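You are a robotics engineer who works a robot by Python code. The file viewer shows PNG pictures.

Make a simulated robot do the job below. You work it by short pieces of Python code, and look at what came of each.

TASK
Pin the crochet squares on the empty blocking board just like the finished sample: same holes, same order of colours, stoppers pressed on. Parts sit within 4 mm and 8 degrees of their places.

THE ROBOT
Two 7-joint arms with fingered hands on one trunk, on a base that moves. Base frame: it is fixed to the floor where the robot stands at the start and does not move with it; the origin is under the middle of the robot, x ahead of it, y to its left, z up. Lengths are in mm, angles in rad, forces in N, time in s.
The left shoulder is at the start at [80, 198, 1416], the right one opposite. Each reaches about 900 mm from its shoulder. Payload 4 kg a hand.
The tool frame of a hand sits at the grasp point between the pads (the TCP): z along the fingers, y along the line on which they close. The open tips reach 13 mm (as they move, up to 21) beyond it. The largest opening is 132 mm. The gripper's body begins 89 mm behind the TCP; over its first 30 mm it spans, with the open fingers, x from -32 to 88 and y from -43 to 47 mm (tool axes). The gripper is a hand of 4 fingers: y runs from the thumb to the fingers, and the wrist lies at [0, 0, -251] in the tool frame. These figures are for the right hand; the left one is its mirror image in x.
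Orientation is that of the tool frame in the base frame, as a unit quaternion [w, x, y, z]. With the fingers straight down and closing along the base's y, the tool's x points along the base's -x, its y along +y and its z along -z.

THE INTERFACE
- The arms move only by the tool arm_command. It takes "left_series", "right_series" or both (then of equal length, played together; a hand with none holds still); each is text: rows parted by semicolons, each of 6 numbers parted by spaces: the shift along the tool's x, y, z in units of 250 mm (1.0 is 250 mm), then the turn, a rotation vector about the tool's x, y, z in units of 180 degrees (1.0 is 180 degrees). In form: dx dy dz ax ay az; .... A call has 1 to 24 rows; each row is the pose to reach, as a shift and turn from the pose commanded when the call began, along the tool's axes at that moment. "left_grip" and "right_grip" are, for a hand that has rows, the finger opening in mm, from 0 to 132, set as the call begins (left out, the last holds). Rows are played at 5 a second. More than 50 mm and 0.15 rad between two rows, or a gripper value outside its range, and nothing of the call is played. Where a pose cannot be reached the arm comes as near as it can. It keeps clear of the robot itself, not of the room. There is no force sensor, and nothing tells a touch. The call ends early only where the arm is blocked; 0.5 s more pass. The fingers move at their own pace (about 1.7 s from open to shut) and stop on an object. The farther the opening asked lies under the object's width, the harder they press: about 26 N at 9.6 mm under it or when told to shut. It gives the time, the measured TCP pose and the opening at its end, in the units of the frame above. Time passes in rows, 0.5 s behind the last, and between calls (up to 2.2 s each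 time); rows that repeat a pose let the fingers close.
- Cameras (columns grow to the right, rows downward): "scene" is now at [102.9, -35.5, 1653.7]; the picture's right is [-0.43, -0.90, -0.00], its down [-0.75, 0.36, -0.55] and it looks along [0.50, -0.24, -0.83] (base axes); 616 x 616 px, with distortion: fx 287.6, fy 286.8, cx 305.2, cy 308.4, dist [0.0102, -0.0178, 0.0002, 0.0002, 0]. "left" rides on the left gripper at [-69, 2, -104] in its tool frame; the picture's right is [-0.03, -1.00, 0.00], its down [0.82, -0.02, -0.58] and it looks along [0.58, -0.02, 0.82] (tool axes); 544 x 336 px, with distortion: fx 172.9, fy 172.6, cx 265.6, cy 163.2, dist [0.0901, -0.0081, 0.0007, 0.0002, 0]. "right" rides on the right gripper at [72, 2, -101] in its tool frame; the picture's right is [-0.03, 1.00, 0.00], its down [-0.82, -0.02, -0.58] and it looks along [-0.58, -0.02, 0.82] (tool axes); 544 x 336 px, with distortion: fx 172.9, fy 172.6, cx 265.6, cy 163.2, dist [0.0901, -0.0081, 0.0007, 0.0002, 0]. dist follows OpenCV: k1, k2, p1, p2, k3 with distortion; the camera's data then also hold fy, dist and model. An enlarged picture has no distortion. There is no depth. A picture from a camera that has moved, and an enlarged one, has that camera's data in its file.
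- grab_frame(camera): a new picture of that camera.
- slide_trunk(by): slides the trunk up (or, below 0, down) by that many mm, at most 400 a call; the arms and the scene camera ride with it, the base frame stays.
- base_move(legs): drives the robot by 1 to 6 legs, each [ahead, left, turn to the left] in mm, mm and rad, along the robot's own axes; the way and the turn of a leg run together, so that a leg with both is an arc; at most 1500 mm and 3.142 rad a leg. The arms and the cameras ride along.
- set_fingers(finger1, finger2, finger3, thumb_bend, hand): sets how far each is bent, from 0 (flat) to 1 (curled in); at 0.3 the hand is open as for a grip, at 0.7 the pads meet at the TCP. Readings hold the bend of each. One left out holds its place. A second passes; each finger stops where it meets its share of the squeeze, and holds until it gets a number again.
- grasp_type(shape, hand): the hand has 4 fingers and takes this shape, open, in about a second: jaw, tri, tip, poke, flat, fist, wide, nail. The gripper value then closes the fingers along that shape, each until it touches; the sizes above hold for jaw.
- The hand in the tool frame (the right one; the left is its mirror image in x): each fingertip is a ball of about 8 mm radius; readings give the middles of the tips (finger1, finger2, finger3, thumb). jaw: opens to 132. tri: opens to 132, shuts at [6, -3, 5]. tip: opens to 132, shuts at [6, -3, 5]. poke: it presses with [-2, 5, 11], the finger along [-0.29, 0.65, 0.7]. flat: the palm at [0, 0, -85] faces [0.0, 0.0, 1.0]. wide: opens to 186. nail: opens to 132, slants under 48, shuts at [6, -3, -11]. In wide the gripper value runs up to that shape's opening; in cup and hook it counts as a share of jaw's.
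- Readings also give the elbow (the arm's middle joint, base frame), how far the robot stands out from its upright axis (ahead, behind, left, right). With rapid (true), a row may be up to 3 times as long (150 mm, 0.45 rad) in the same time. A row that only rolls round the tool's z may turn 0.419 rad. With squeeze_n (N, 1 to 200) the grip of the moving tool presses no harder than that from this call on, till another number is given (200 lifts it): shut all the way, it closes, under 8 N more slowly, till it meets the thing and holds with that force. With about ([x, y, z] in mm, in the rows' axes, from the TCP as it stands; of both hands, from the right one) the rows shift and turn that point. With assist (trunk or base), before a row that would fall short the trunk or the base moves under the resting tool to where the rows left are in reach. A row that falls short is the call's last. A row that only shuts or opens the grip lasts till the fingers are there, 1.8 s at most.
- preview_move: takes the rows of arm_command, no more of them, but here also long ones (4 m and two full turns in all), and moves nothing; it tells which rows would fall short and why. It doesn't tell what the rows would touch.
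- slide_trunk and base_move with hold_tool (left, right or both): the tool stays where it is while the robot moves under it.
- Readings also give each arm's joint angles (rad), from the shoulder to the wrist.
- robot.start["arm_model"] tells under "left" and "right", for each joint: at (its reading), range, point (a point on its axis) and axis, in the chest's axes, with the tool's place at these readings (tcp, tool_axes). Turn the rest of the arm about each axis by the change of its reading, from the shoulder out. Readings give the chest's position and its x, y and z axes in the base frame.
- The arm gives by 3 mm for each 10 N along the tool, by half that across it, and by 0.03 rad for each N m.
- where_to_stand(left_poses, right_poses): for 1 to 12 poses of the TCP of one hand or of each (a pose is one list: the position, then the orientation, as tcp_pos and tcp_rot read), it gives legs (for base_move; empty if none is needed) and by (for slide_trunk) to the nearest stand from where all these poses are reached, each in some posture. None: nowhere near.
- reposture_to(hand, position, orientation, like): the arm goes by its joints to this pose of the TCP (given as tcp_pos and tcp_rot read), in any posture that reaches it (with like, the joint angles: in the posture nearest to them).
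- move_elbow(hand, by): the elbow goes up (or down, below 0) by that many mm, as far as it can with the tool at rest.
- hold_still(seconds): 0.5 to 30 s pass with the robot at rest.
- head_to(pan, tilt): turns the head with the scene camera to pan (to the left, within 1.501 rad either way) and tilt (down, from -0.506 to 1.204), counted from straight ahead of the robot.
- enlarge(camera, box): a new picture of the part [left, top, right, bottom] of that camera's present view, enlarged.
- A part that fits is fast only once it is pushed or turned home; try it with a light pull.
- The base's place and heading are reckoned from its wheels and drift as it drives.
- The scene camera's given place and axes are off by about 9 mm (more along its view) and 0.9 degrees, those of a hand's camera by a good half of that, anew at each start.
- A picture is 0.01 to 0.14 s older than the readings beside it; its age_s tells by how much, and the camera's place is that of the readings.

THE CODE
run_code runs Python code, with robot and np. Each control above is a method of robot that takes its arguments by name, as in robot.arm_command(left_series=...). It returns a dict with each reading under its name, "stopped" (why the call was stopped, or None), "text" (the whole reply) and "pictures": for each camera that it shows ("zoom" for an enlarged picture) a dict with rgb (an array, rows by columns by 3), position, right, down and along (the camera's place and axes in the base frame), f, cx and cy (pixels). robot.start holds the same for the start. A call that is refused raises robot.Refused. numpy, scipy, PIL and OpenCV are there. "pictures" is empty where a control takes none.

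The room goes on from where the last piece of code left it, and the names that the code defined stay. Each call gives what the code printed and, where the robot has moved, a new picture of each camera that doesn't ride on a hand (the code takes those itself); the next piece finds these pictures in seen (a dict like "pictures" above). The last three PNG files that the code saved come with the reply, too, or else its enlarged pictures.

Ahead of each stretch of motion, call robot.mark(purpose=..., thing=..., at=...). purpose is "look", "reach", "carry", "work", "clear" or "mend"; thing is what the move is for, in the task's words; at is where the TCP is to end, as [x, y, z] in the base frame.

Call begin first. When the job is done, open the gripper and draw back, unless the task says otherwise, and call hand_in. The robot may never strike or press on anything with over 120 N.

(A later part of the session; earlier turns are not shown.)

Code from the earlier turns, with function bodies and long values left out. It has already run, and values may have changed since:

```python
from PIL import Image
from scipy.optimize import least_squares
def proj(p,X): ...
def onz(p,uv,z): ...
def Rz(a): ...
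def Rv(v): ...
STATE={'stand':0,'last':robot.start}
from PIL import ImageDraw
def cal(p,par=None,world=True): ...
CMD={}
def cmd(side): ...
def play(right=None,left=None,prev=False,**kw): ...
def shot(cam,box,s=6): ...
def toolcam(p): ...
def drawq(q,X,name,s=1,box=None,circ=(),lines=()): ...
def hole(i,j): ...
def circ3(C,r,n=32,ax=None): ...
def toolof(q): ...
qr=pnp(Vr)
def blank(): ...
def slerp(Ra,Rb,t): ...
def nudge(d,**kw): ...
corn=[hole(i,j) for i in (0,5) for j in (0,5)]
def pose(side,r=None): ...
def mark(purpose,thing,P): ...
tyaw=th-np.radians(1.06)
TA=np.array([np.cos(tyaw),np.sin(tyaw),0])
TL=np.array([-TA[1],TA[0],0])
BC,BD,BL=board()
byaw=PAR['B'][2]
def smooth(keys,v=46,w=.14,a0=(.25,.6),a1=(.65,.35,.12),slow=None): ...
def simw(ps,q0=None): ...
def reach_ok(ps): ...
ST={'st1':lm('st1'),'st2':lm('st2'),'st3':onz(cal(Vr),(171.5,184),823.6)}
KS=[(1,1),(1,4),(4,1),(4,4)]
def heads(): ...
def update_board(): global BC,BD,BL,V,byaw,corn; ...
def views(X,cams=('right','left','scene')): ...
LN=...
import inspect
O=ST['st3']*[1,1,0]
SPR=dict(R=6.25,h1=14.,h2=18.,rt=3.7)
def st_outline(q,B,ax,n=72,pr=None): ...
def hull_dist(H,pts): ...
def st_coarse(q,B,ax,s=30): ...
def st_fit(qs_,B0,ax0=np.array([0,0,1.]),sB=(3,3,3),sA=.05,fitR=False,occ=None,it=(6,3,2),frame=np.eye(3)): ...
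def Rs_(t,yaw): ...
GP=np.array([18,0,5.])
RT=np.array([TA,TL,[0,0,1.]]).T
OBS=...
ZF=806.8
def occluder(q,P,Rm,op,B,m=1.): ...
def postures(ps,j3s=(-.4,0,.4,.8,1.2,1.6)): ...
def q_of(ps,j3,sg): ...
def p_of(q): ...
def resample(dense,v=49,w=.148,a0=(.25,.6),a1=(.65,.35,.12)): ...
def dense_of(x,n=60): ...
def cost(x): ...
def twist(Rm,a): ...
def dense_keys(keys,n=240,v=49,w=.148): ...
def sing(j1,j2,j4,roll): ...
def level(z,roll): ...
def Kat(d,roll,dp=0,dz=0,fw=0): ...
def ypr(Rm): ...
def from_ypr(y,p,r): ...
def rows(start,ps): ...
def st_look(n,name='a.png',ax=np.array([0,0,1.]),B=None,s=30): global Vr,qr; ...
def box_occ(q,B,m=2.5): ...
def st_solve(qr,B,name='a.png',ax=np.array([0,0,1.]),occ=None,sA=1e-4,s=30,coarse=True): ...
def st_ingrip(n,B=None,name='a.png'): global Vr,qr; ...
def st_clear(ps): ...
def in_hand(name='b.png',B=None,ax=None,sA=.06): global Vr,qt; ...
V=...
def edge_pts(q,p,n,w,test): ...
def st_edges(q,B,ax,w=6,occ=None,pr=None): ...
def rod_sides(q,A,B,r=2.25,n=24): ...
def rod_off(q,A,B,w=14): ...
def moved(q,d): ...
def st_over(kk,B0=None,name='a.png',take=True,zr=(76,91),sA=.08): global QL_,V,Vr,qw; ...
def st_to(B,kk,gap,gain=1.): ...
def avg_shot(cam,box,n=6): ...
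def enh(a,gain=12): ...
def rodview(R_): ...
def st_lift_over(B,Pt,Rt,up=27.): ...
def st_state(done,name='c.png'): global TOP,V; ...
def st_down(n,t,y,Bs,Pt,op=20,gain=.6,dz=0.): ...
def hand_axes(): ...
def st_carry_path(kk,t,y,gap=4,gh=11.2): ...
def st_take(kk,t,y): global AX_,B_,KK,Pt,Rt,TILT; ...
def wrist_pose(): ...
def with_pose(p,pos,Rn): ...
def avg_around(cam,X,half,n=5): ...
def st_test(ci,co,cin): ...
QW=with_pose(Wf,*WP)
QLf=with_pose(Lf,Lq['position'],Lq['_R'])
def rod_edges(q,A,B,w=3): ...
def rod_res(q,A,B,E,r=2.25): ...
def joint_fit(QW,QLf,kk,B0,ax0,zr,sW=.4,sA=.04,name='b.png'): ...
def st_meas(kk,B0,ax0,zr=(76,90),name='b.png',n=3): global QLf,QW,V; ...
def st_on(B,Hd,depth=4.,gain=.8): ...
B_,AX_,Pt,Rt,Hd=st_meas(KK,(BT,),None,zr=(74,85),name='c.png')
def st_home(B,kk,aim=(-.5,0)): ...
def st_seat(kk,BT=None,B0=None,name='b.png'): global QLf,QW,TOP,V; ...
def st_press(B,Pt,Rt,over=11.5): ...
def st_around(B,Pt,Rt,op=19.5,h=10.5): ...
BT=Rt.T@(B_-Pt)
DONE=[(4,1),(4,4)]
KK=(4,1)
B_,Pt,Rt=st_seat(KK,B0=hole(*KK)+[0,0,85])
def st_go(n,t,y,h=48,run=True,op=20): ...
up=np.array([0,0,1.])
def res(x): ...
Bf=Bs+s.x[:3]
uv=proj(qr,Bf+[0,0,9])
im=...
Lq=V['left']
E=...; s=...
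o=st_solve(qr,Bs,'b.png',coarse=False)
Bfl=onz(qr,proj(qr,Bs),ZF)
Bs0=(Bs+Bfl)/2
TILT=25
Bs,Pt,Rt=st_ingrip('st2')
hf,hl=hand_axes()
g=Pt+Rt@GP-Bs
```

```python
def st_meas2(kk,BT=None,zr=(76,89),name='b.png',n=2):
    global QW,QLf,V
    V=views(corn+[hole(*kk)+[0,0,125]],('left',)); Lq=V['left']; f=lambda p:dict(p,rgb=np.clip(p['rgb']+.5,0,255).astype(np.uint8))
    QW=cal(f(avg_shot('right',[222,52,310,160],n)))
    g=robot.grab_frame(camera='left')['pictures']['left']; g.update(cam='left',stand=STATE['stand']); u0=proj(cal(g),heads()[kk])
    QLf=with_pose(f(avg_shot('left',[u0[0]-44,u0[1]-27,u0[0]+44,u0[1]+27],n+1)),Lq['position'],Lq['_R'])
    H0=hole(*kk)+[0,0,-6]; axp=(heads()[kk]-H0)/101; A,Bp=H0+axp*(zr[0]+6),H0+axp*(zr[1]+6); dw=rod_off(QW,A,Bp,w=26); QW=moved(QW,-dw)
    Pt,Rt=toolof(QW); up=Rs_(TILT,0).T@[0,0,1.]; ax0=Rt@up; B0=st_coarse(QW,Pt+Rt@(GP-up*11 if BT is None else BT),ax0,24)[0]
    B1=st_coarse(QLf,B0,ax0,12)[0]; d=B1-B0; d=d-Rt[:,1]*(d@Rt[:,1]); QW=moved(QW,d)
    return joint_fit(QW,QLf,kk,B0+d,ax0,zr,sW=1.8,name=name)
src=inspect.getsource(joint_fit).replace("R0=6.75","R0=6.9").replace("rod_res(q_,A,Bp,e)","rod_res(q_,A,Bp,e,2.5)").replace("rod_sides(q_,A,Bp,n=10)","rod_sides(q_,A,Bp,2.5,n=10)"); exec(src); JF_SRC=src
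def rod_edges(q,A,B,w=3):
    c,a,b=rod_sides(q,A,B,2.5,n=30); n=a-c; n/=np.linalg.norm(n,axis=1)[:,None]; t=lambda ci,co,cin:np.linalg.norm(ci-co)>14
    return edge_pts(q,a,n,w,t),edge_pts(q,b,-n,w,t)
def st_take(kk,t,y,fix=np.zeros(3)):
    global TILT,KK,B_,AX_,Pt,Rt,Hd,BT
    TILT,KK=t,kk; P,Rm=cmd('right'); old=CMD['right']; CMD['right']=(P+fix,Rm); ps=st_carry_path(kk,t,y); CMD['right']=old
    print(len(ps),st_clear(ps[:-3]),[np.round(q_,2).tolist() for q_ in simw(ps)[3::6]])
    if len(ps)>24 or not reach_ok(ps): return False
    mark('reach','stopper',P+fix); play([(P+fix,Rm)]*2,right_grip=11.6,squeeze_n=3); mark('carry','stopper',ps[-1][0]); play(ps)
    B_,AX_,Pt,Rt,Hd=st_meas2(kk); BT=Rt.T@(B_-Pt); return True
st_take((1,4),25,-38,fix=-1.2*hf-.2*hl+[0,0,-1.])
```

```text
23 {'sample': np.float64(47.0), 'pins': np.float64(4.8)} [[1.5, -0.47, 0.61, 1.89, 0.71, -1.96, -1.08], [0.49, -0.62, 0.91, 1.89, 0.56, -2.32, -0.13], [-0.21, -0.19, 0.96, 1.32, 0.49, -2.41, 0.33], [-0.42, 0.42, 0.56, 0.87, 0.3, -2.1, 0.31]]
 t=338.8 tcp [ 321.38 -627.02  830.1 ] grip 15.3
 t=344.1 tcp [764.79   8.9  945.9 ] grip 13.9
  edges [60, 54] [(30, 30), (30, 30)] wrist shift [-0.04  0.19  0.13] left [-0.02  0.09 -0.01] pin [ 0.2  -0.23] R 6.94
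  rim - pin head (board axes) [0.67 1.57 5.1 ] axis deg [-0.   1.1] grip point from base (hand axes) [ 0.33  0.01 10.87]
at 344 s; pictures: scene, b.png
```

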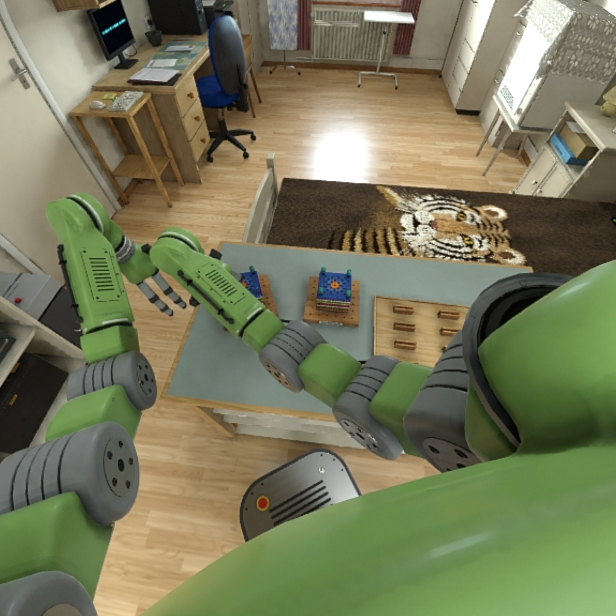

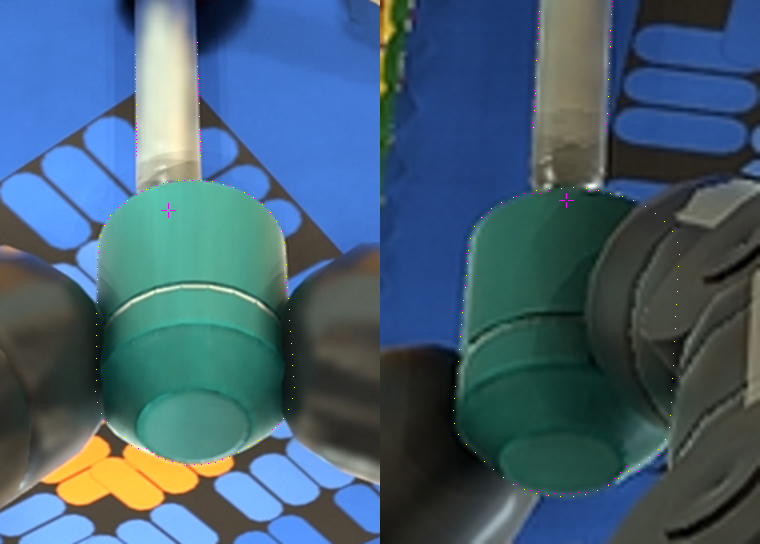

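```python
def st_to(B,Hd,gap,gain=1.):
    P,Rm=cmd('right'); d=Hd+[0,0,gap]-B; d[:2]*=gain
    ps=[(P+d,Rm)]; mark('work','stopper',ps[-1][0]); play(ps)
st_to(B_,Hd,2.2,.7); B_,AX_,Pt,Rt,Hd=st_meas2(KK,BT,zr=(76,87)); BT=Rt.T@(B_-Pt)
if np.linalg.norm((Hd-B_)[:2])<.8:
    st_on(B_,Hd,gain=.6); B_,AX_,Pt,Rt,Hd=st_meas2(KK,BT,zr=(74,82),name='c.png')
```

```text
t=344.6 tcp [762.79   6.5  943.5 ] grip 13.9
  edges [60, 51] [(30, 30), (30, 30)] wrist shift [-0.23  0.41  0.53] left [-0.02  0.06 -0.01] pin [ 0.17 -0.19] R 6.95
  rim - pin head (board axes) [-0.03 -0.49  3.09] axis deg [0.2 1. ] grip point from base (hand axes) [ 0.36 -0.01 10.86]
 t=345.6 tcp [765.39   8.   935.4 ] grip 13.9
  edges [63, 51] [(30, 30), (30, 30)] wrist shift [-0.36  0.7   0.66] left [-0.14  0.04 -0.02] pin [ 0.72 -0.33] R 6.93
  rim - pin head (board axes) [ 0.14 -0.02 -3.99] axis deg [-0.4  1.6] grip point from base (hand axes) [ 0.85 -0.02 10.3 ]
at 346 s; pictures: scene, b.png, c.png
```

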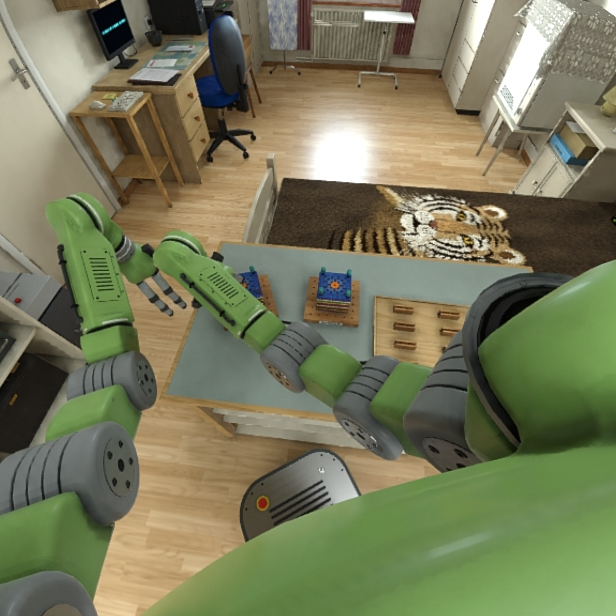

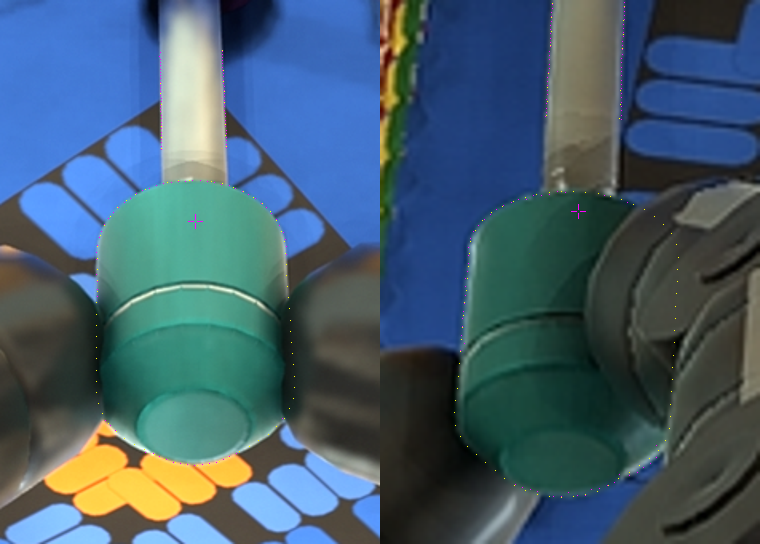

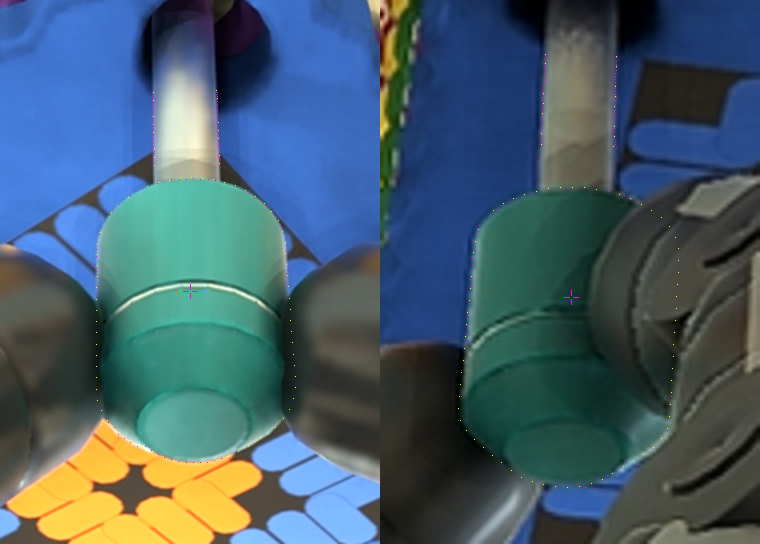

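```python
def st_push(B,kk,over=7.,aim=(-.2,0),sq=12):
    P,Rm=cmd('right'); d=hole(*kk)+[0,0,85]+aim[0]*BD+aim[1]*BL-B; e0=pose('right')[0]-P
    ps=[(P+d*[.6,.6,.6],Rm),(P+d+[0,0,-1.2],Rm),(P+d+[0,0,-.75*over],Rm),(P+d+[0,0,-over],Rm)]; mark('work','stopper',P+d); r=play(ps,right_grip=6,squeeze_n=sq); LN[kk]=(aim[0]*BD+aim[1]*BL)[:2]
    print('  arm gave',np.round(Rz(-byaw)@(pose('right')[0]-cmd('right')[0]-e0),1),r['stopped'])
def st_seat2(kk,BT,name='b.png'):
    global V,QW
    V=views(corn+[hole(*kk)+[0,0,125]],('left',)); Lq=V['left']; f=lambda p:dict(p,rgb=np.clip(p['rgb']+.5,0,255).astype(np.uint8))
    QW=cal(f(avg_shot('right',[222,50,310,165],2))); Pt,Rt=toolof(QW); up=np.array([0,0,1.])
    qt_=toolcam(QW); o=st_solve(qt_,BT,name,ax=Rt.T@up,sA=.03,s=30); BTn=o[0]
    B0=st_coarse(Lq,Pt+Rt@BTn,up,20)[0]; o2=st_fit([Lq],B0,sA=.02,sB=(1.5,1.5,1.5),it=(6,3,2,2)); Hr=Rz(-np.arctan2(-Rt[1,0],-Rt[0,0]))
    print('  rim from its hole (left view)',np.round(Rz(-byaw)@(o2[0]-hole(*kk)),2),o2[3],'by readings',np.round(Rz(-byaw)@(Pt+Rt@BTn-hole(*kk)),1),'grip point from base',np.round(Hr@Rt@(GP-BTn),2),o[3])
    ims=[]
    for q_,B,ax,r_,s_ in ((qt_,BTn,o[1],170,1.4),(Lq,o2[0],o2[1],85,2.8)):
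        uv=proj(q_,B+ax*5); bx=np.array([uv[0]-r_*.8,uv[1]-r_,uv[0]+r_*.8,uv[1]+r_]).astype(int); im=drawq(dict(q_,rgb=np.clip(q_['rgb']*1.3,0,255).astype(np.uint8)),[],None,s_,box=list(bx)); dd=ImageDraw.Draw(im)
        for p_ in (st_outline(q_,B,ax)[0]-bx[:2]+.5)*s_-.5: dd.point([round(p_[0]),round(p_[1])],fill=(255,255,0))
        ims.append(im)
    out=Image.new('RGB',(sum(i.width for i in ims),ims[0].height)); out.paste(ims[0],(0,0)); out.paste(ims[1],(ims[0].width,0)); out.save(name); return o2[0],BTn
BT=Rt.T@(B_-Pt); st_push(B_,KK); B_,BT=st_seat2(KK,BT)
```

```text
t=346.7 tcp [761.59   9.4  927.  ] grip 10.9
  arm gave [-0.4  1.3  4.6] None
  rim from its hole (left view) [-0.06 -0.75 83.19] [17] by readings [ 1.8  1.8 83.4] grip point from base [ 0.91 -0.13  8.31] [50]
at 347 s; pictures: scene, b.png
```

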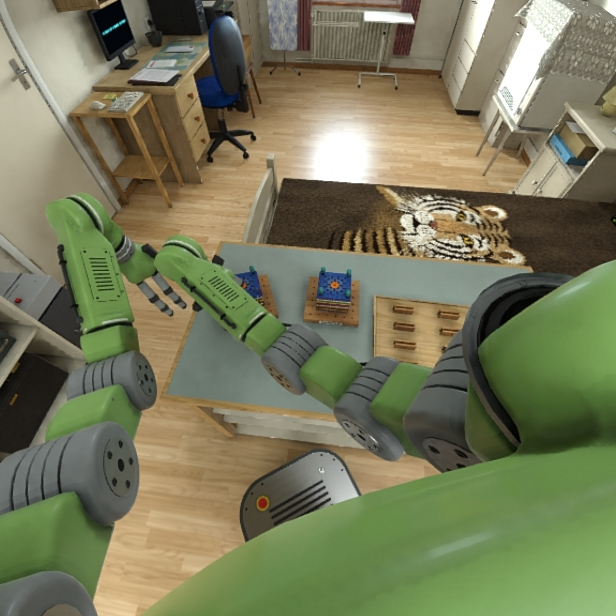

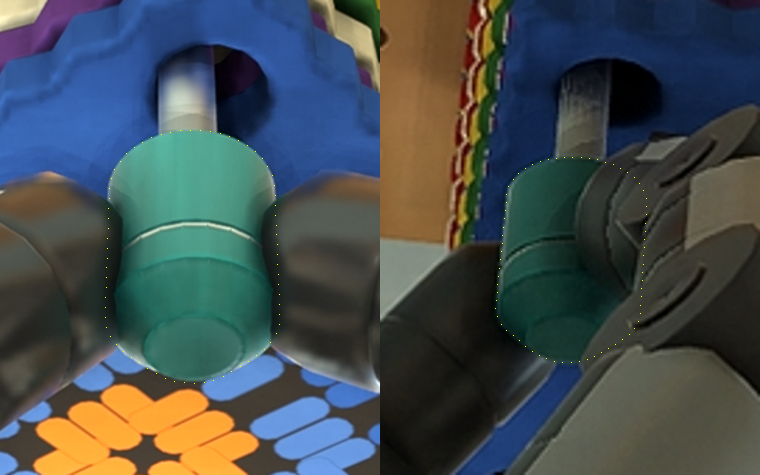

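```python
P,Rm=cmd('right'); hf,hl=hand_axes()
ps=[(P+[0,0,5],Rm),(P+[0,0,12],Rm),(P+[0,0,17],Rm),(P+[0,0,17.2]-.6*hl,Rm),(P+[0,0,17.2]-1.8*hl,Rm)]; mark('work','stopper',ps[-1][0]); play(ps,right_grip=8.5,squeeze_n=8)
B_,AX_,Pt,Rt,Hd=st_meas2(KK,BT,zr=(75,86)); BT=Rt.T@(B_-Pt); print('rim from its hole',Rz(-byaw)@(B_-hole(*KK)))
```

```text
t=348.2 tcp [760.89   4.6  940.2 ] grip 10.8
  edges [64, 34] [(30, 30), (30, 30)] wrist shift [-1.18 -0.16  0.44] left [ 0.11  0.11 -0.01] pin [-0.2  -1.38] R 6.91
  rim - pin head (board axes) [-0.1  -0.06  0.47] axis deg [-0.7 -0.2] grip point from base (hand axes) [ 0.82 -0.49  9.91]
rim from its hole [-0.56 -1.43 95.47]
at 348 s; pictures: scene, b.png
```

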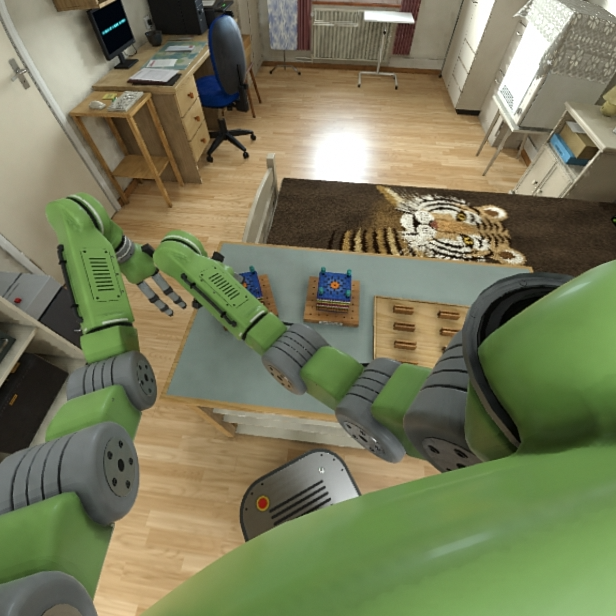

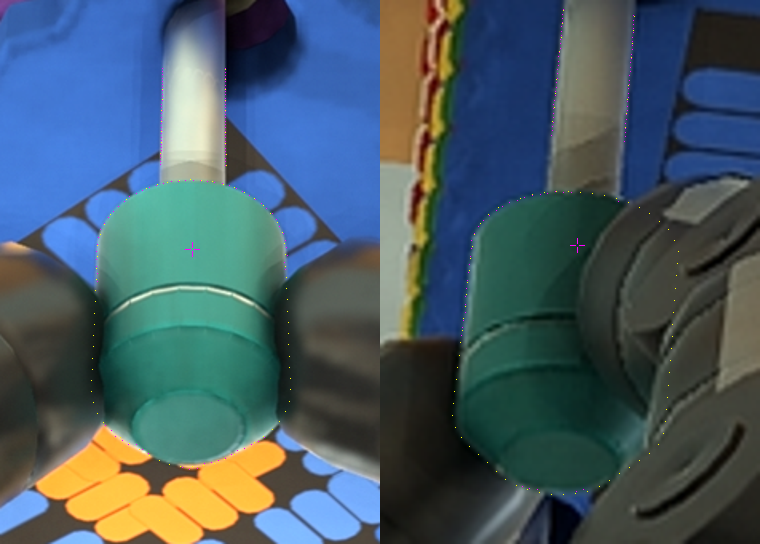

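```python
P,Rm=cmd('right'); d=hole(*KK)+[0,0,84.2]-B_; d[:2]*=.6
ps=[(P+d*f,Rm) for f in (.4,.85,1)]; mark('work','stopper',ps[-1][0]); play(ps,right_grip=11.6,squeeze_n=3); LN[KK]=np.zeros(2)
B_,AX_,Pt,Rt,Hd=st_meas2(KK,BT,zr=(72,77)); print('rim from its hole',Rz(-byaw)@(B_-hole(*KK)))
```

```text
t=349.4 tcp [760.09   5.2  929.8 ] grip 11.6
  edges [68, 34] [(30, 30), (30, 30)] wrist shift [-0.34 -0.64  0.06] left [0.07 0.15 0.  ] pin [-0.31 -1.3 ] R 6.90
  rim - pin head (board axes) [-0.13  0.17 -9.65] axis deg [ 0.3 -3.3] grip point from base (hand axes) [ 0.6 -0.6  9.5]
rim from its hole [-0.5  -1.11 85.35]
at 349 s; pictures: scene, b.png
```

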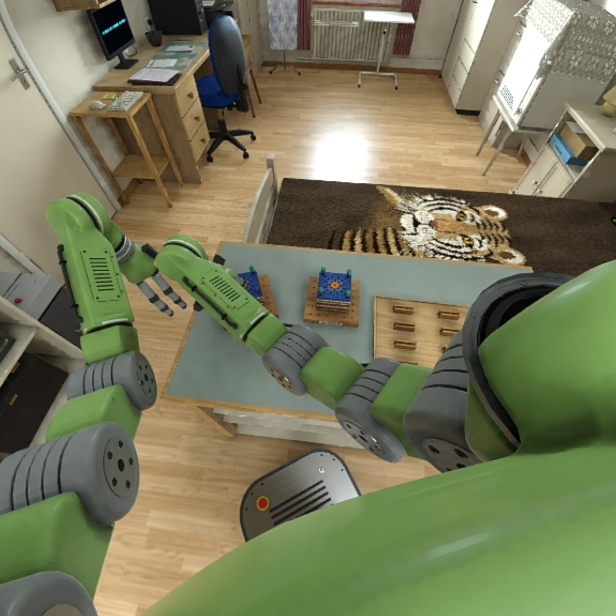

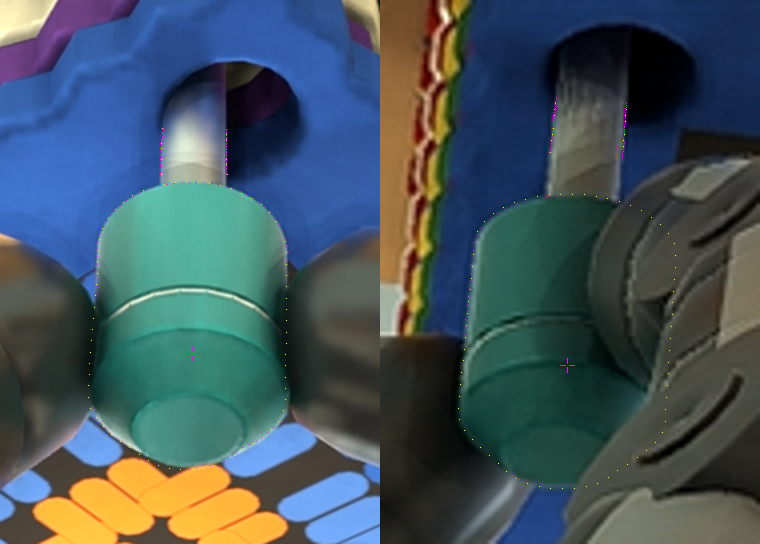

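```python
DONE=[(4,1),(4,4),(1,4)]; LN[(1,4)]=np.array([-.3,-.6])
ok=st_go('st1',27,0,op=18.5)
if ok:
    update_board(); st_state(DONE); Bs,Pt,Rt=st_look('st1')
    W1=shot('right',[170,0,370,130],4); Image.fromarray(W1['rgb']).save('b.png')
```

```text
19 {'sample': np.float64(49.9), 'pins': np.float64(25.0)} [[-0.23, -0.11, 0.81, 1.45, 0.52, -2.4, 0.19], [0.24, -0.46, 0.76, 1.95, 0.64, -2.32, -0.33], [1.01, -0.6, 0.46, 2.26, 0.87, -2.07, -1.19], [1.46, -0.65, 0.36, 2.2, 0.98, -1.94, -1.74]]
 t=354.5 tcp [ 414.51 -464.64  877.3 ] grip 19.6
board [789.17 -20.49   2.47] moved [-0.11  0.18  0.01] 31 holes, median 0.04
top square [ 0.79  0.25 68.14] turn -0.8 [0.97, 0.98]
  (1, 1) pin [ 0.3 -0.4] [0.72 0.78]
  (1, 4) stopper rim [-0.6  -1.79 85.28] axis [ 0.  -1.8] [95, 93] 0.39
  (4, 1) stopper rim [ 0.19 -0.25 85.15] axis [-0.4  0.5] [100, 102] 0.16
  (4, 4) stopper rim [-0.26 -0.04 85.11] axis [-0.3 -0.1] [108, 98] 0.21
st1 match 0.64 edges [54] res 0.31 base by size [ 1.76 -2.11  0.9 ] on floor [ 2.35 -2.12  0.  ] axis [0. 0. 1.]
at 355 s; pictures: scene, c.png, a.png, b.png
```

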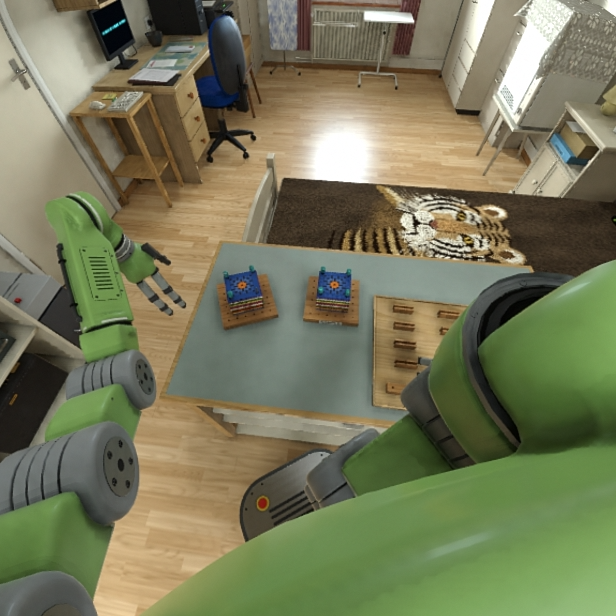

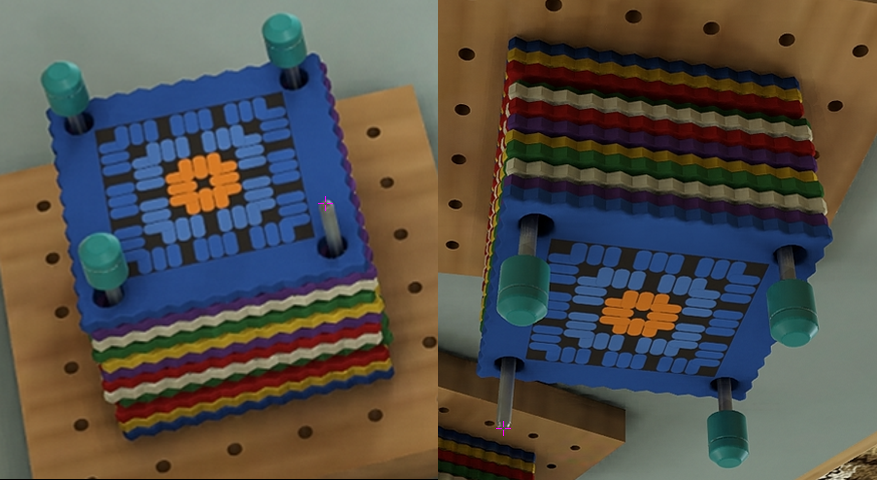

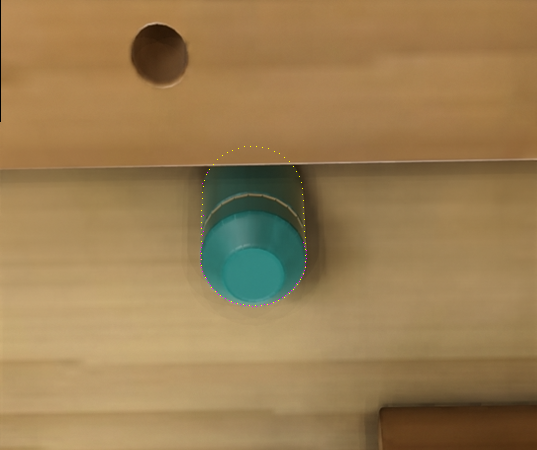

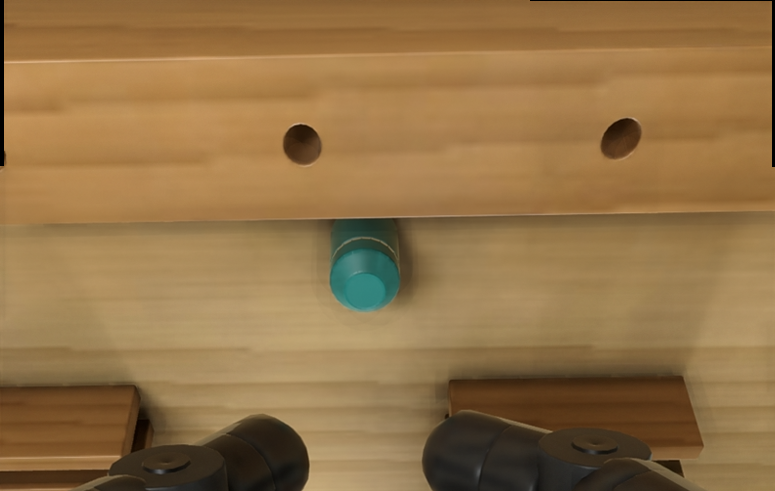

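```python
q1_=cal(W1); Bs0=(Bs+onz(qr,proj(qr,Bs),ZF))/2; zf=Bs0[2]; q1_=with_pose(W1,qr['position'],qr['_R'])
rel=lambda uv,z:np.round(RT.T@(onz(q1_,uv,zf+z)-Bs0),1)
print('holder edge',rel((100,222),20),rel((366,218),20),rel((700,212),20),'near edge',rel((366,56),20),'holes',rel((302,144),20),rel((621,138),20))
print('stand foot',rel((450,380),0),rel((684,376),0),'top corner',rel((703,447),20),' other stand foot',rel((135,386),0),'top',rel((130,456),20))
print('true-cmd',RT.T@(Pt-cmd('right')[0]))
blank()
```

```text
holder edge [-17.  -45.2  20. ] [-16.9   0.5  20. ] [-16.9  57.9  20. ] near edge [-40.4   0.9  20. ] holes [-28.9  -9.3  20. ] [-29.   40.6  20. ]
stand foot [38.4 21.3  0. ] [38.4 81.2  0. ] top corner [42.5 83.  20. ]  other stand foot [ 38.7 -59.5   0. ] top [ 42.4 -59.   20. ]
true-cmd [ 3.97 -2.42 -0.82]
at 355 s; pictures: z.png
```

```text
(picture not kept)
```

```python
ST['st1'][:2]=Bs0[:2]; TILT=27
OBS[12]=(Bs0*[1,1,0]-28.7*TA+15*TL+[0,0,ZF+10],RT,np.array([11.8,100,10.]))
st_down('st1',27.3,0,Bs0,Pt,op=18.5,gain=.8,dz=(Bs0[2]-ZF)+4.2); Bs,Pt,Rt=st_ingrip('st1'); hf,hl=hand_axes(); g=Pt+Rt@GP-Bs; print('hand axes',g@hf,g@hl,g[2])
W2=shot('right',[170,30,370,190],4); q2_=cal(W2)
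drawq(q2_,[Bs0-16.9*TA+l*TL+[0,0,20] for l in (-30,0,30)]+[Bs0+38.4*TA+21.3*TL+[0,0,z] for z in (0,20,23)]+[Bs0-28.9*TA-9.3*TL+[0,0,20]],'b.png',1.2)
```

```text
t=355.8 tcp [ 413.21 -462.84  834.3 ] grip 19.6
st1 edges [41] res 0.25 grip point from the base (ahead,left,up): by size [-0.42  1.64 15.66] by height [ 0.13  1.62 15.1 ] by place [-0.38  2.61 15.1 ] [[17.5, 18.5, 5.5], [-18.3, 17.1, 4.2], [-17.6, -17.0, 4.7], [18.0, -17.0, 4.8]]
hand axes -0.4220528179334791 1.6372100963885674 15.65963566808955
at 356 s; pictures: scene, a.png, b.png
```

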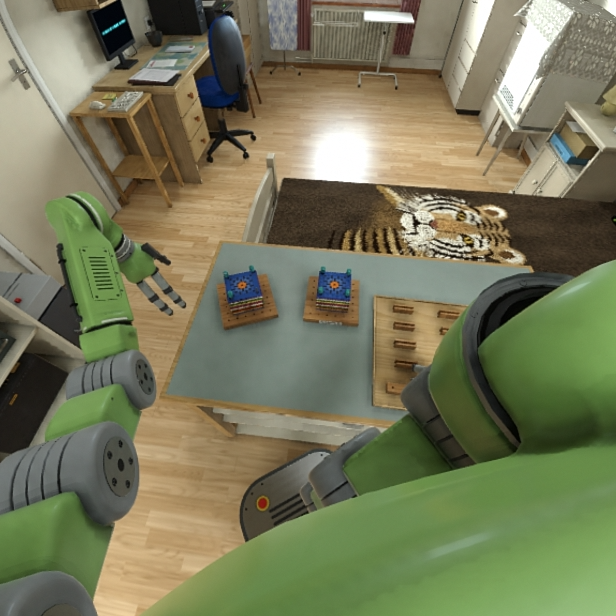

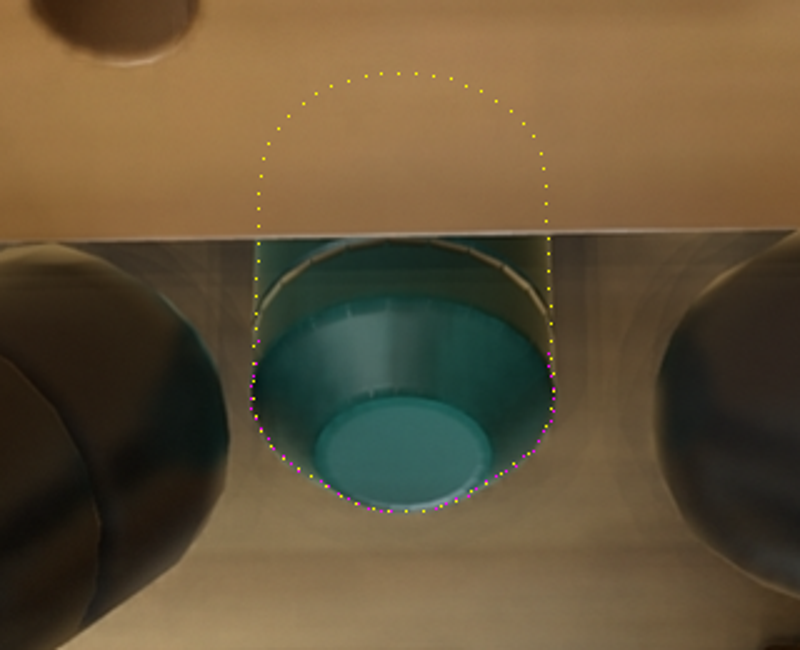

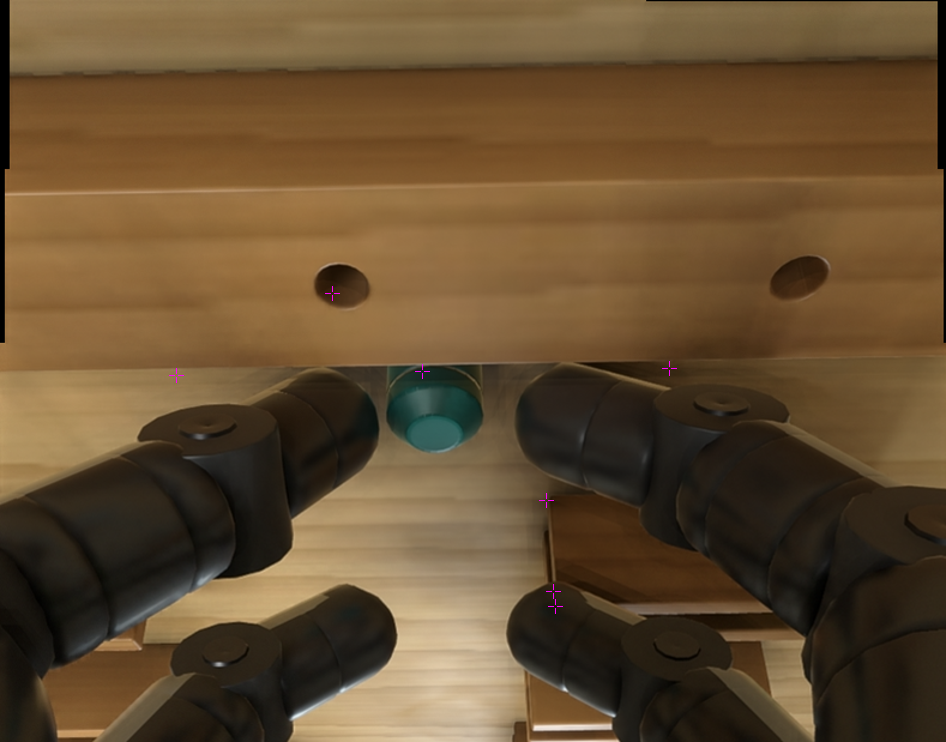

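```python
mark('reach','stopper',cmd('right')[0]); nudge(.4*hf-1.4*hl+[0,0,-3.8]); Bs,Pt,Rt=st_ingrip('st1'); g=Pt+Rt@GP-Bs; print('hand axes',g@hf,g@hl,g[2])
```

```text
t=356.4 tcp [ 412.71 -464.24  830.  ] grip 19.6
st1 edges [48] res 0.37 grip point from the base (ahead,left,up): by size [-0.39 -0.47 11.08] by height [-1.79 -0.46 12.43] by place [-0.43  0.26 12.43] [[17.5, 18.5, 5.5], [-18.3, 17.1, 4.2], [-17.6, -17.0, 4.7], [18.0, -17.0, 4.8]]
hand axes -0.3946906890056614 -0.4717189546794592 11.077958649527659
at 356 s; pictures: scene, a.png
```

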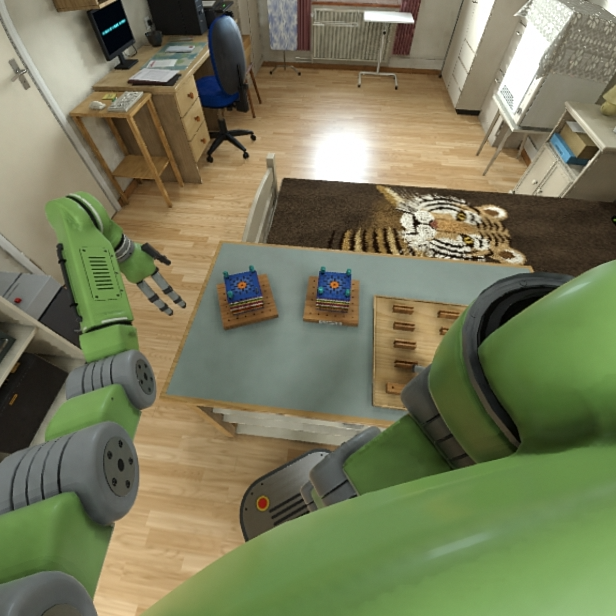

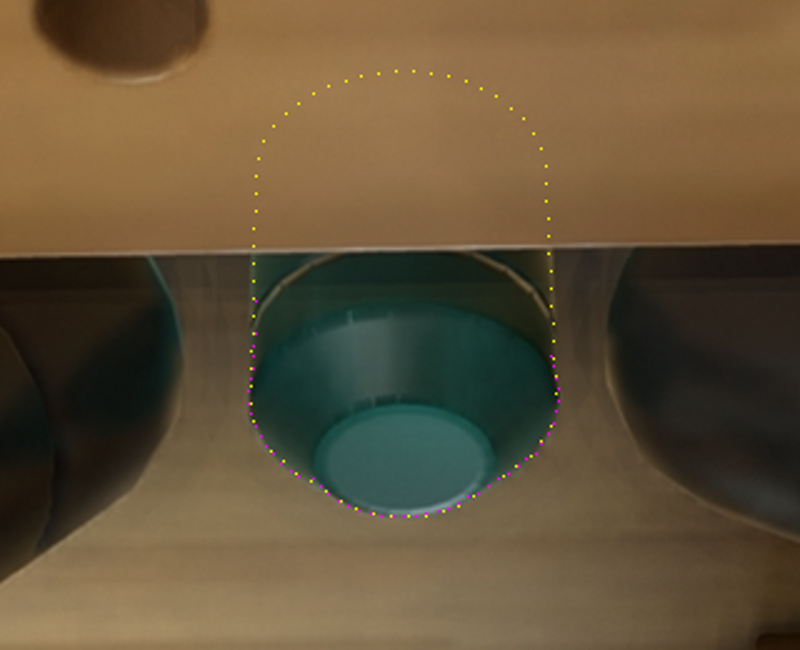

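```python
ok=st_take((1,1),27.3,-38,fix=.6*hf+.3*hl)
```

```text
18 {'sample': np.float64(37.4), 'pins': np.float64(5.2)} [[1.22, -0.68, 0.56, 2.15, 0.92, -1.99, -1.45], [0.09, -0.39, 0.81, 1.8, 0.54, -2.28, -0.23], [-0.31, 0.25, 0.61, 1.12, 0.32, -2.17, 0.2]]
 t=357.9 tcp [ 415.21 -462.14  830.2 ] grip 14.6
 t=362.1 tcp [765.18 -70.7  944.7 ] grip 13.5
  edges [72, 28] [(29, 30), (30, 30)] wrist shift [-0.14 -0.24  0.19] left [ 0.06  0.06 -0.01] pin [-0.07 -0.09] R 6.92
  rim - pin head (board axes) [-0.3  -1.69  3.68] axis deg [-0.8  0.5] grip point from base (hand axes) [ 0.53  1.2  11.19]
at 362 s; pictures: scene, b.png
```

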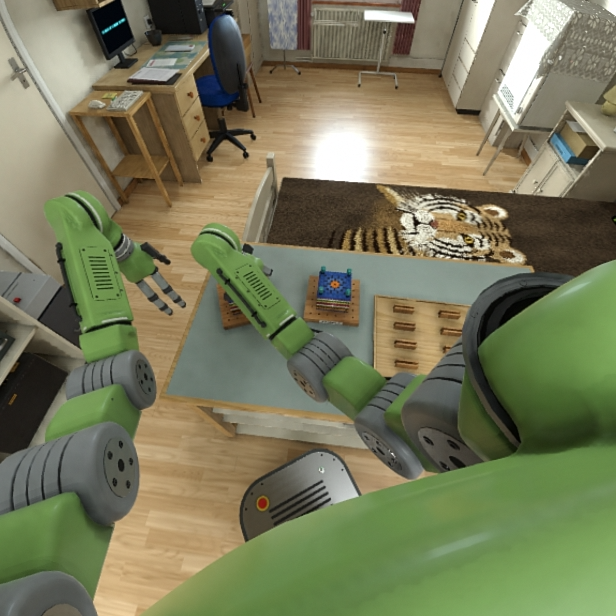

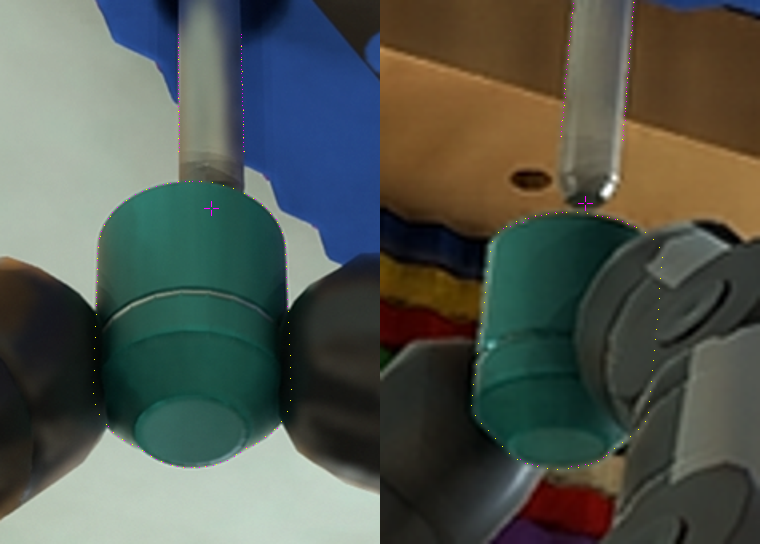

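```python
st_to(B_,Hd,2.2,1.25); B_,AX_,Pt,Rt,Hd=st_meas2(KK,BT,zr=(76,87)); BT=Rt.T@(B_-Pt)
if np.linalg.norm((Hd-B_)[:2])<.8:
    st_on(B_,Hd,gain=.6); B_,AX_,Pt,Rt,Hd=st_meas2(KK,BT,zr=(74,82),name='c.png'); BT=Rt.T@(B_-Pt)
```

```text
t=362.6 tcp [765.78 -69.6  944.4 ] grip 13.5
  edges [75, 23] [(28, 29), (30, 30)] wrist shift [-0.43 -0.01 -0.02] left [ 0.05  0.01 -0.  ] pin [-0.12  0.02] R 6.94
  rim - pin head (board axes) [0.23 0.43 2.52] axis deg [-0.3  0.4] grip point from base (hand axes) [ 0.42  1.23 11.34]
 t=363.8 tcp [763.48 -68.7  938.9 ] grip 13.5
  edges [74, 34] [(26, 30), (30, 30)] wrist shift [ 0.85 -1.15 -0.69] left [ 0.13 -0.01  0.01] pin [-0.62  0.3 ] R 6.91
  rim - pin head (board axes) [ 0.14 -0.02 -3.58] axis deg [-1.3  1.2] grip point from base (hand axes) [ 0.7   1.22 10.95]
at 364 s; pictures: scene, b.png, c.png
```

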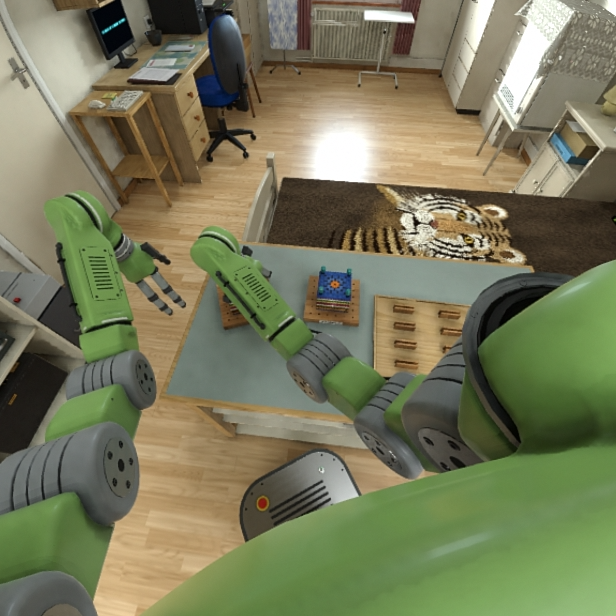

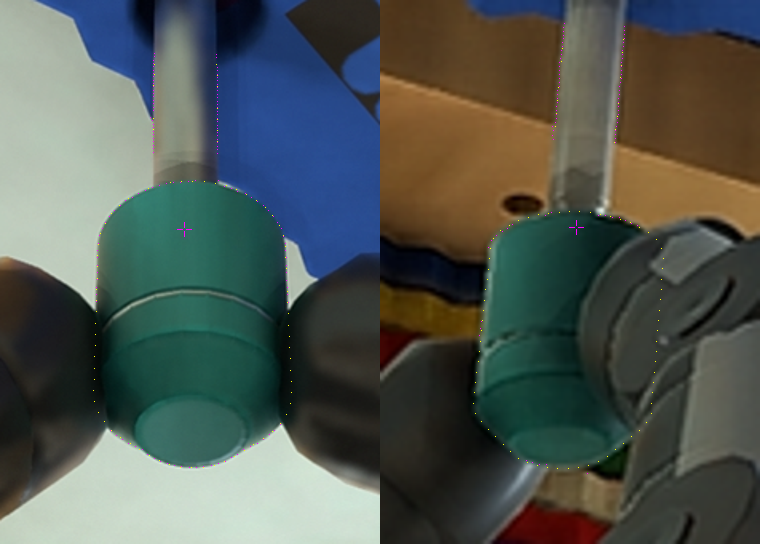

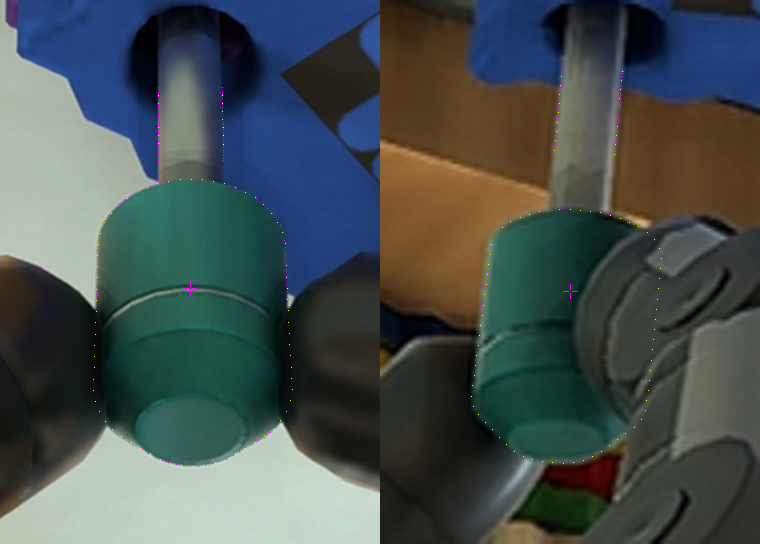

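```python
st_push(B_,KK,over=8.5,aim=(0,-.6),sq=13)
B_,AX_,Pt,Rt,Hd=st_meas2(KK,BT-Rt.T@[0,0,-2.],zr=(72,78)); BT=Rt.T@(B_-Pt); print('rim from its hole',Rz(-byaw)@(B_-hole(*KK)))
```

```text
t=364.9 tcp [764.48 -68.2  929.1 ] grip 12.3
  arm gave [0.8 0.9 5.1] None
  edges [43, 20] [(22, 25), (30, 30)] wrist shift [ 0.27  0.09 -0.54] left [ 0.09 -0.03  0.01] pin [-0.36  0.16] R 6.91
  rim - pin head (board axes) [  0.1    0.29 -11.18] axis deg [-1.   1.6] grip point from base (hand axes) [0.68 1.32 8.99]
rim from its hole [-0.24 -0.13 83.82]
at 365 s; pictures: scene, b.png
```

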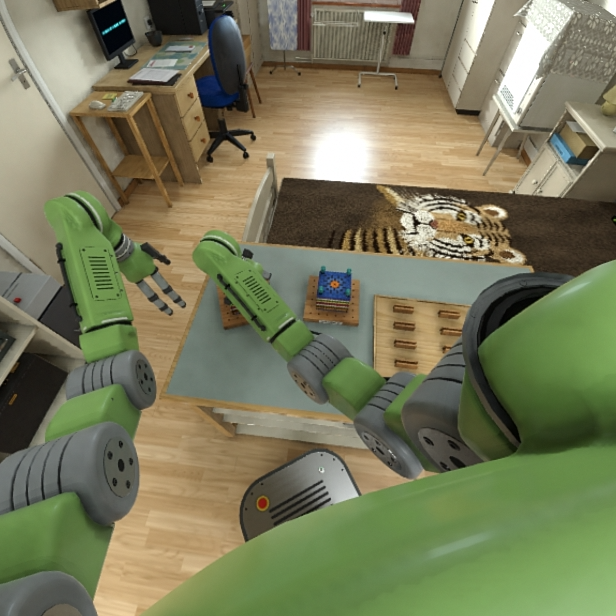

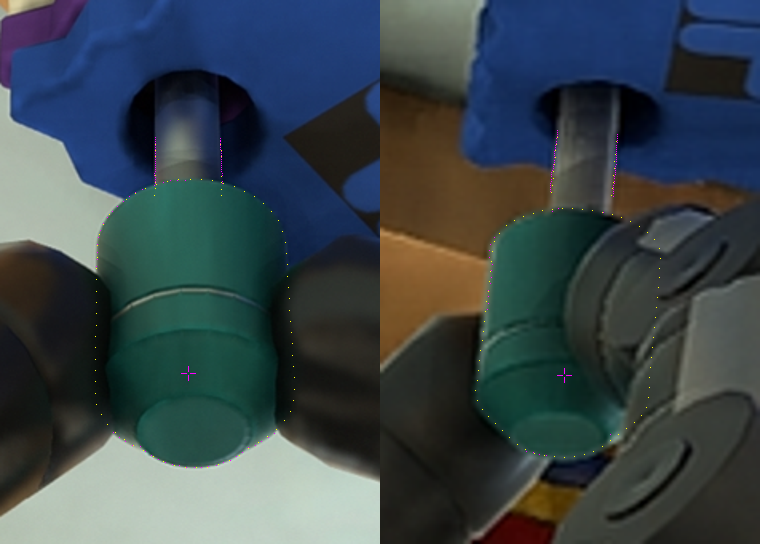

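```python
P,Rm=cmd('right'); mark('clear','stopper',P+[0,0,6]); play([(P+[0,0,6]+.5*BL+.3*BD,Rm)],right_grip=9,squeeze_n=7)
B_,AX_,Pt,Rt,Hd=st_meas2(KK,BT,zr=(72,78)); print('rim from its hole',Rz(-byaw)@(B_-hole(*KK)))
```

```text
t=365.5 tcp [765.48 -67.6  931.1 ] grip 11.0
  edges [47, 26] [(20, 28), (30, 30)] wrist shift [0.1  0.28 0.36] left [-0.06 -0.03 -0.01] pin [0.28 0.15] R 6.91
  rim - pin head (board axes) [  0.08   0.09 -10.59] axis deg [-0.9  1.6] grip point from base (hand axes) [ 0.5   1.52 10.13]
rim from its hole [ 0.37 -0.37 84.41]
at 365 s; pictures: scene, b.png
```

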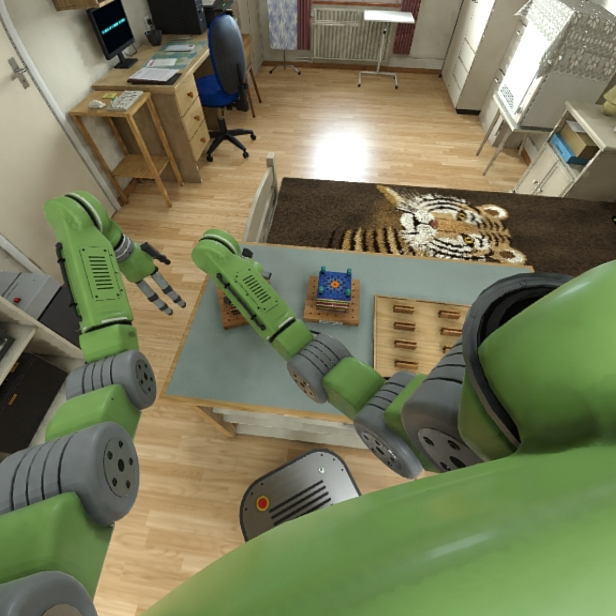

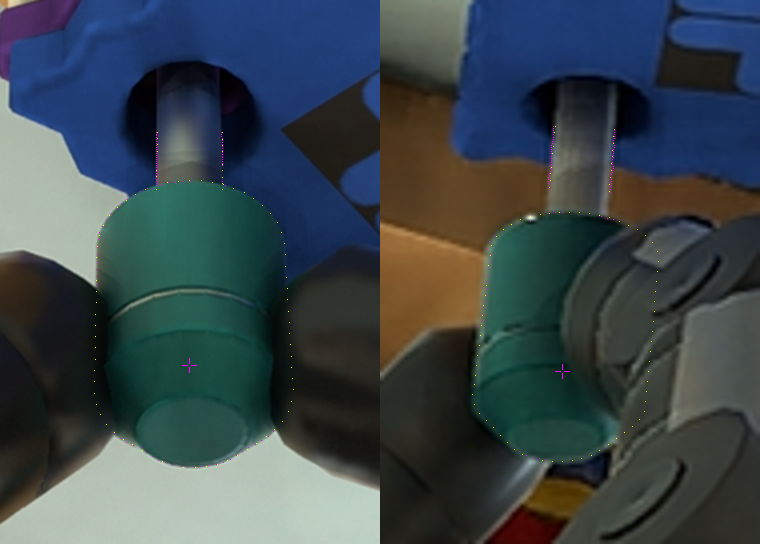

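```python
DONE=list(KS); LN[(1,1)]=np.zeros(2)
P,Rm=cmd('right'); W=lambda a,l,z:O+a*TA+l*TL+[0,0,z]; Re=Rs_(35,tyaw-.1)
ps=[(P,Rm),(P+[0,0,5],Rm)]+smooth([(P+[0,0,5],Rm),(P+[0,0,30],Rm),(P-30*TL-8*TA+[0,0,56],slerp(Rm,Re,.1)),(W(-25,450,1012),slerp(Rm,Re,.5)),(W(-35,290,1020),Re)],v=49,w=.148,a0=(.3,.6))
print(len(ps),st_clear(ps[4:]))
if reach_ok(ps):
    mark('clear','stopper',ps[-1][0]); play(ps,right_grip=70,squeeze_n=200); update_board(); st_state(DONE)
```

```text
13 {'sample': np.float64(93.2), 'pins': np.float64(48.3)}
time: 369.3
left_tcp_pos: [752.3, 158.1, 997.8]
left_tcp_rot: [0.063, 0.779, -0.615, 0.109]
left_gripper_width: 131.9
left_shape: jaw
left_bend: [0.3, 0.3, 0.3, 0.3]
left_fingertips: [[-17.9, 74.0, 5.0], [18.8, 73.9, 4.6], [17.7, -73.6, 5.1], [-17.1, -74.2, 4.8]]
left_joint angles: [-0.087, 0.916, -0.134, 1.253, 2.381, 2.55, -0.808]
left_elbow: [435.0, 178.5, 1138.3]
right_tcp_pos: [593.8, -252.1, 1015.1]
right_tcp_rot: [0.273, 0.244, 0.928, -0.067]
right_gripper_width: 69.6
right_shape: tip
right_bend: [0.49, 0.49, 0.49, 0.49]
right_fingertips: [[18.4, 42.6, 4.9], [-17.8, 42.9, 4.6], [-18.1, -42.5, 5.0], [17.4, -43.2, 5.3]]
right_joint angles: [-0.019, -0.707, 1.0, 1.984, 0.447, -2.281, -0.175]
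right_elbow: [220.3, -252.4, 1058.4]
right joints allow a turn about the tool's z of: [3.142, -2.967]
trunk travel left (down, up): [-744.0, 96.0]
robot x, y, heading: [130.6, -70.4, 0.215]
stands out: [743.0, 275.0, 275.0, 343.0]
chest position: [130.4, -66.2, 1335.5]
chest axes: [[0.9767, 0.2148, -0.0037], [-0.2148, 0.9767, -0.0002], [0.0036, 0.001, 1.0]]
head pan, tilt: [-0.449, 0.983]
stopped in row 11 (right hand): the arm was blocked (arm near the robot's body); the commanded pose is now the measured one
 t=369.3 tcp [ 594.35 -254.57 1015.1 ] grip 69.6
board [789.53 -20.85   2.42] moved [ 0.36 -0.35 -0.05] 31 holes, median 0.15
top square [ 0.78  0.24 68.16] turn -0.8 [0.97, 0.98]
  (1, 1) stopper rim [-0.07  0.02 85.25] axis [0.7 0.8] [74, 89] 0.38
  (1, 4) stopper rim [-0.58 -1.85 85.29] axis [ 0.1 -1.7] [95, 90] 0.43
  (4, 1) stopper rim [ 0.19 -0.2  85.18] axis [-0.2  0.1] [98, 95] 0.16
  (4, 4) stopper rim [-0.2  -0.03 85.14] axis [-0.6 -0.3] [107, 92] 0.23
at 369 s; pictures: scene, c.png
```

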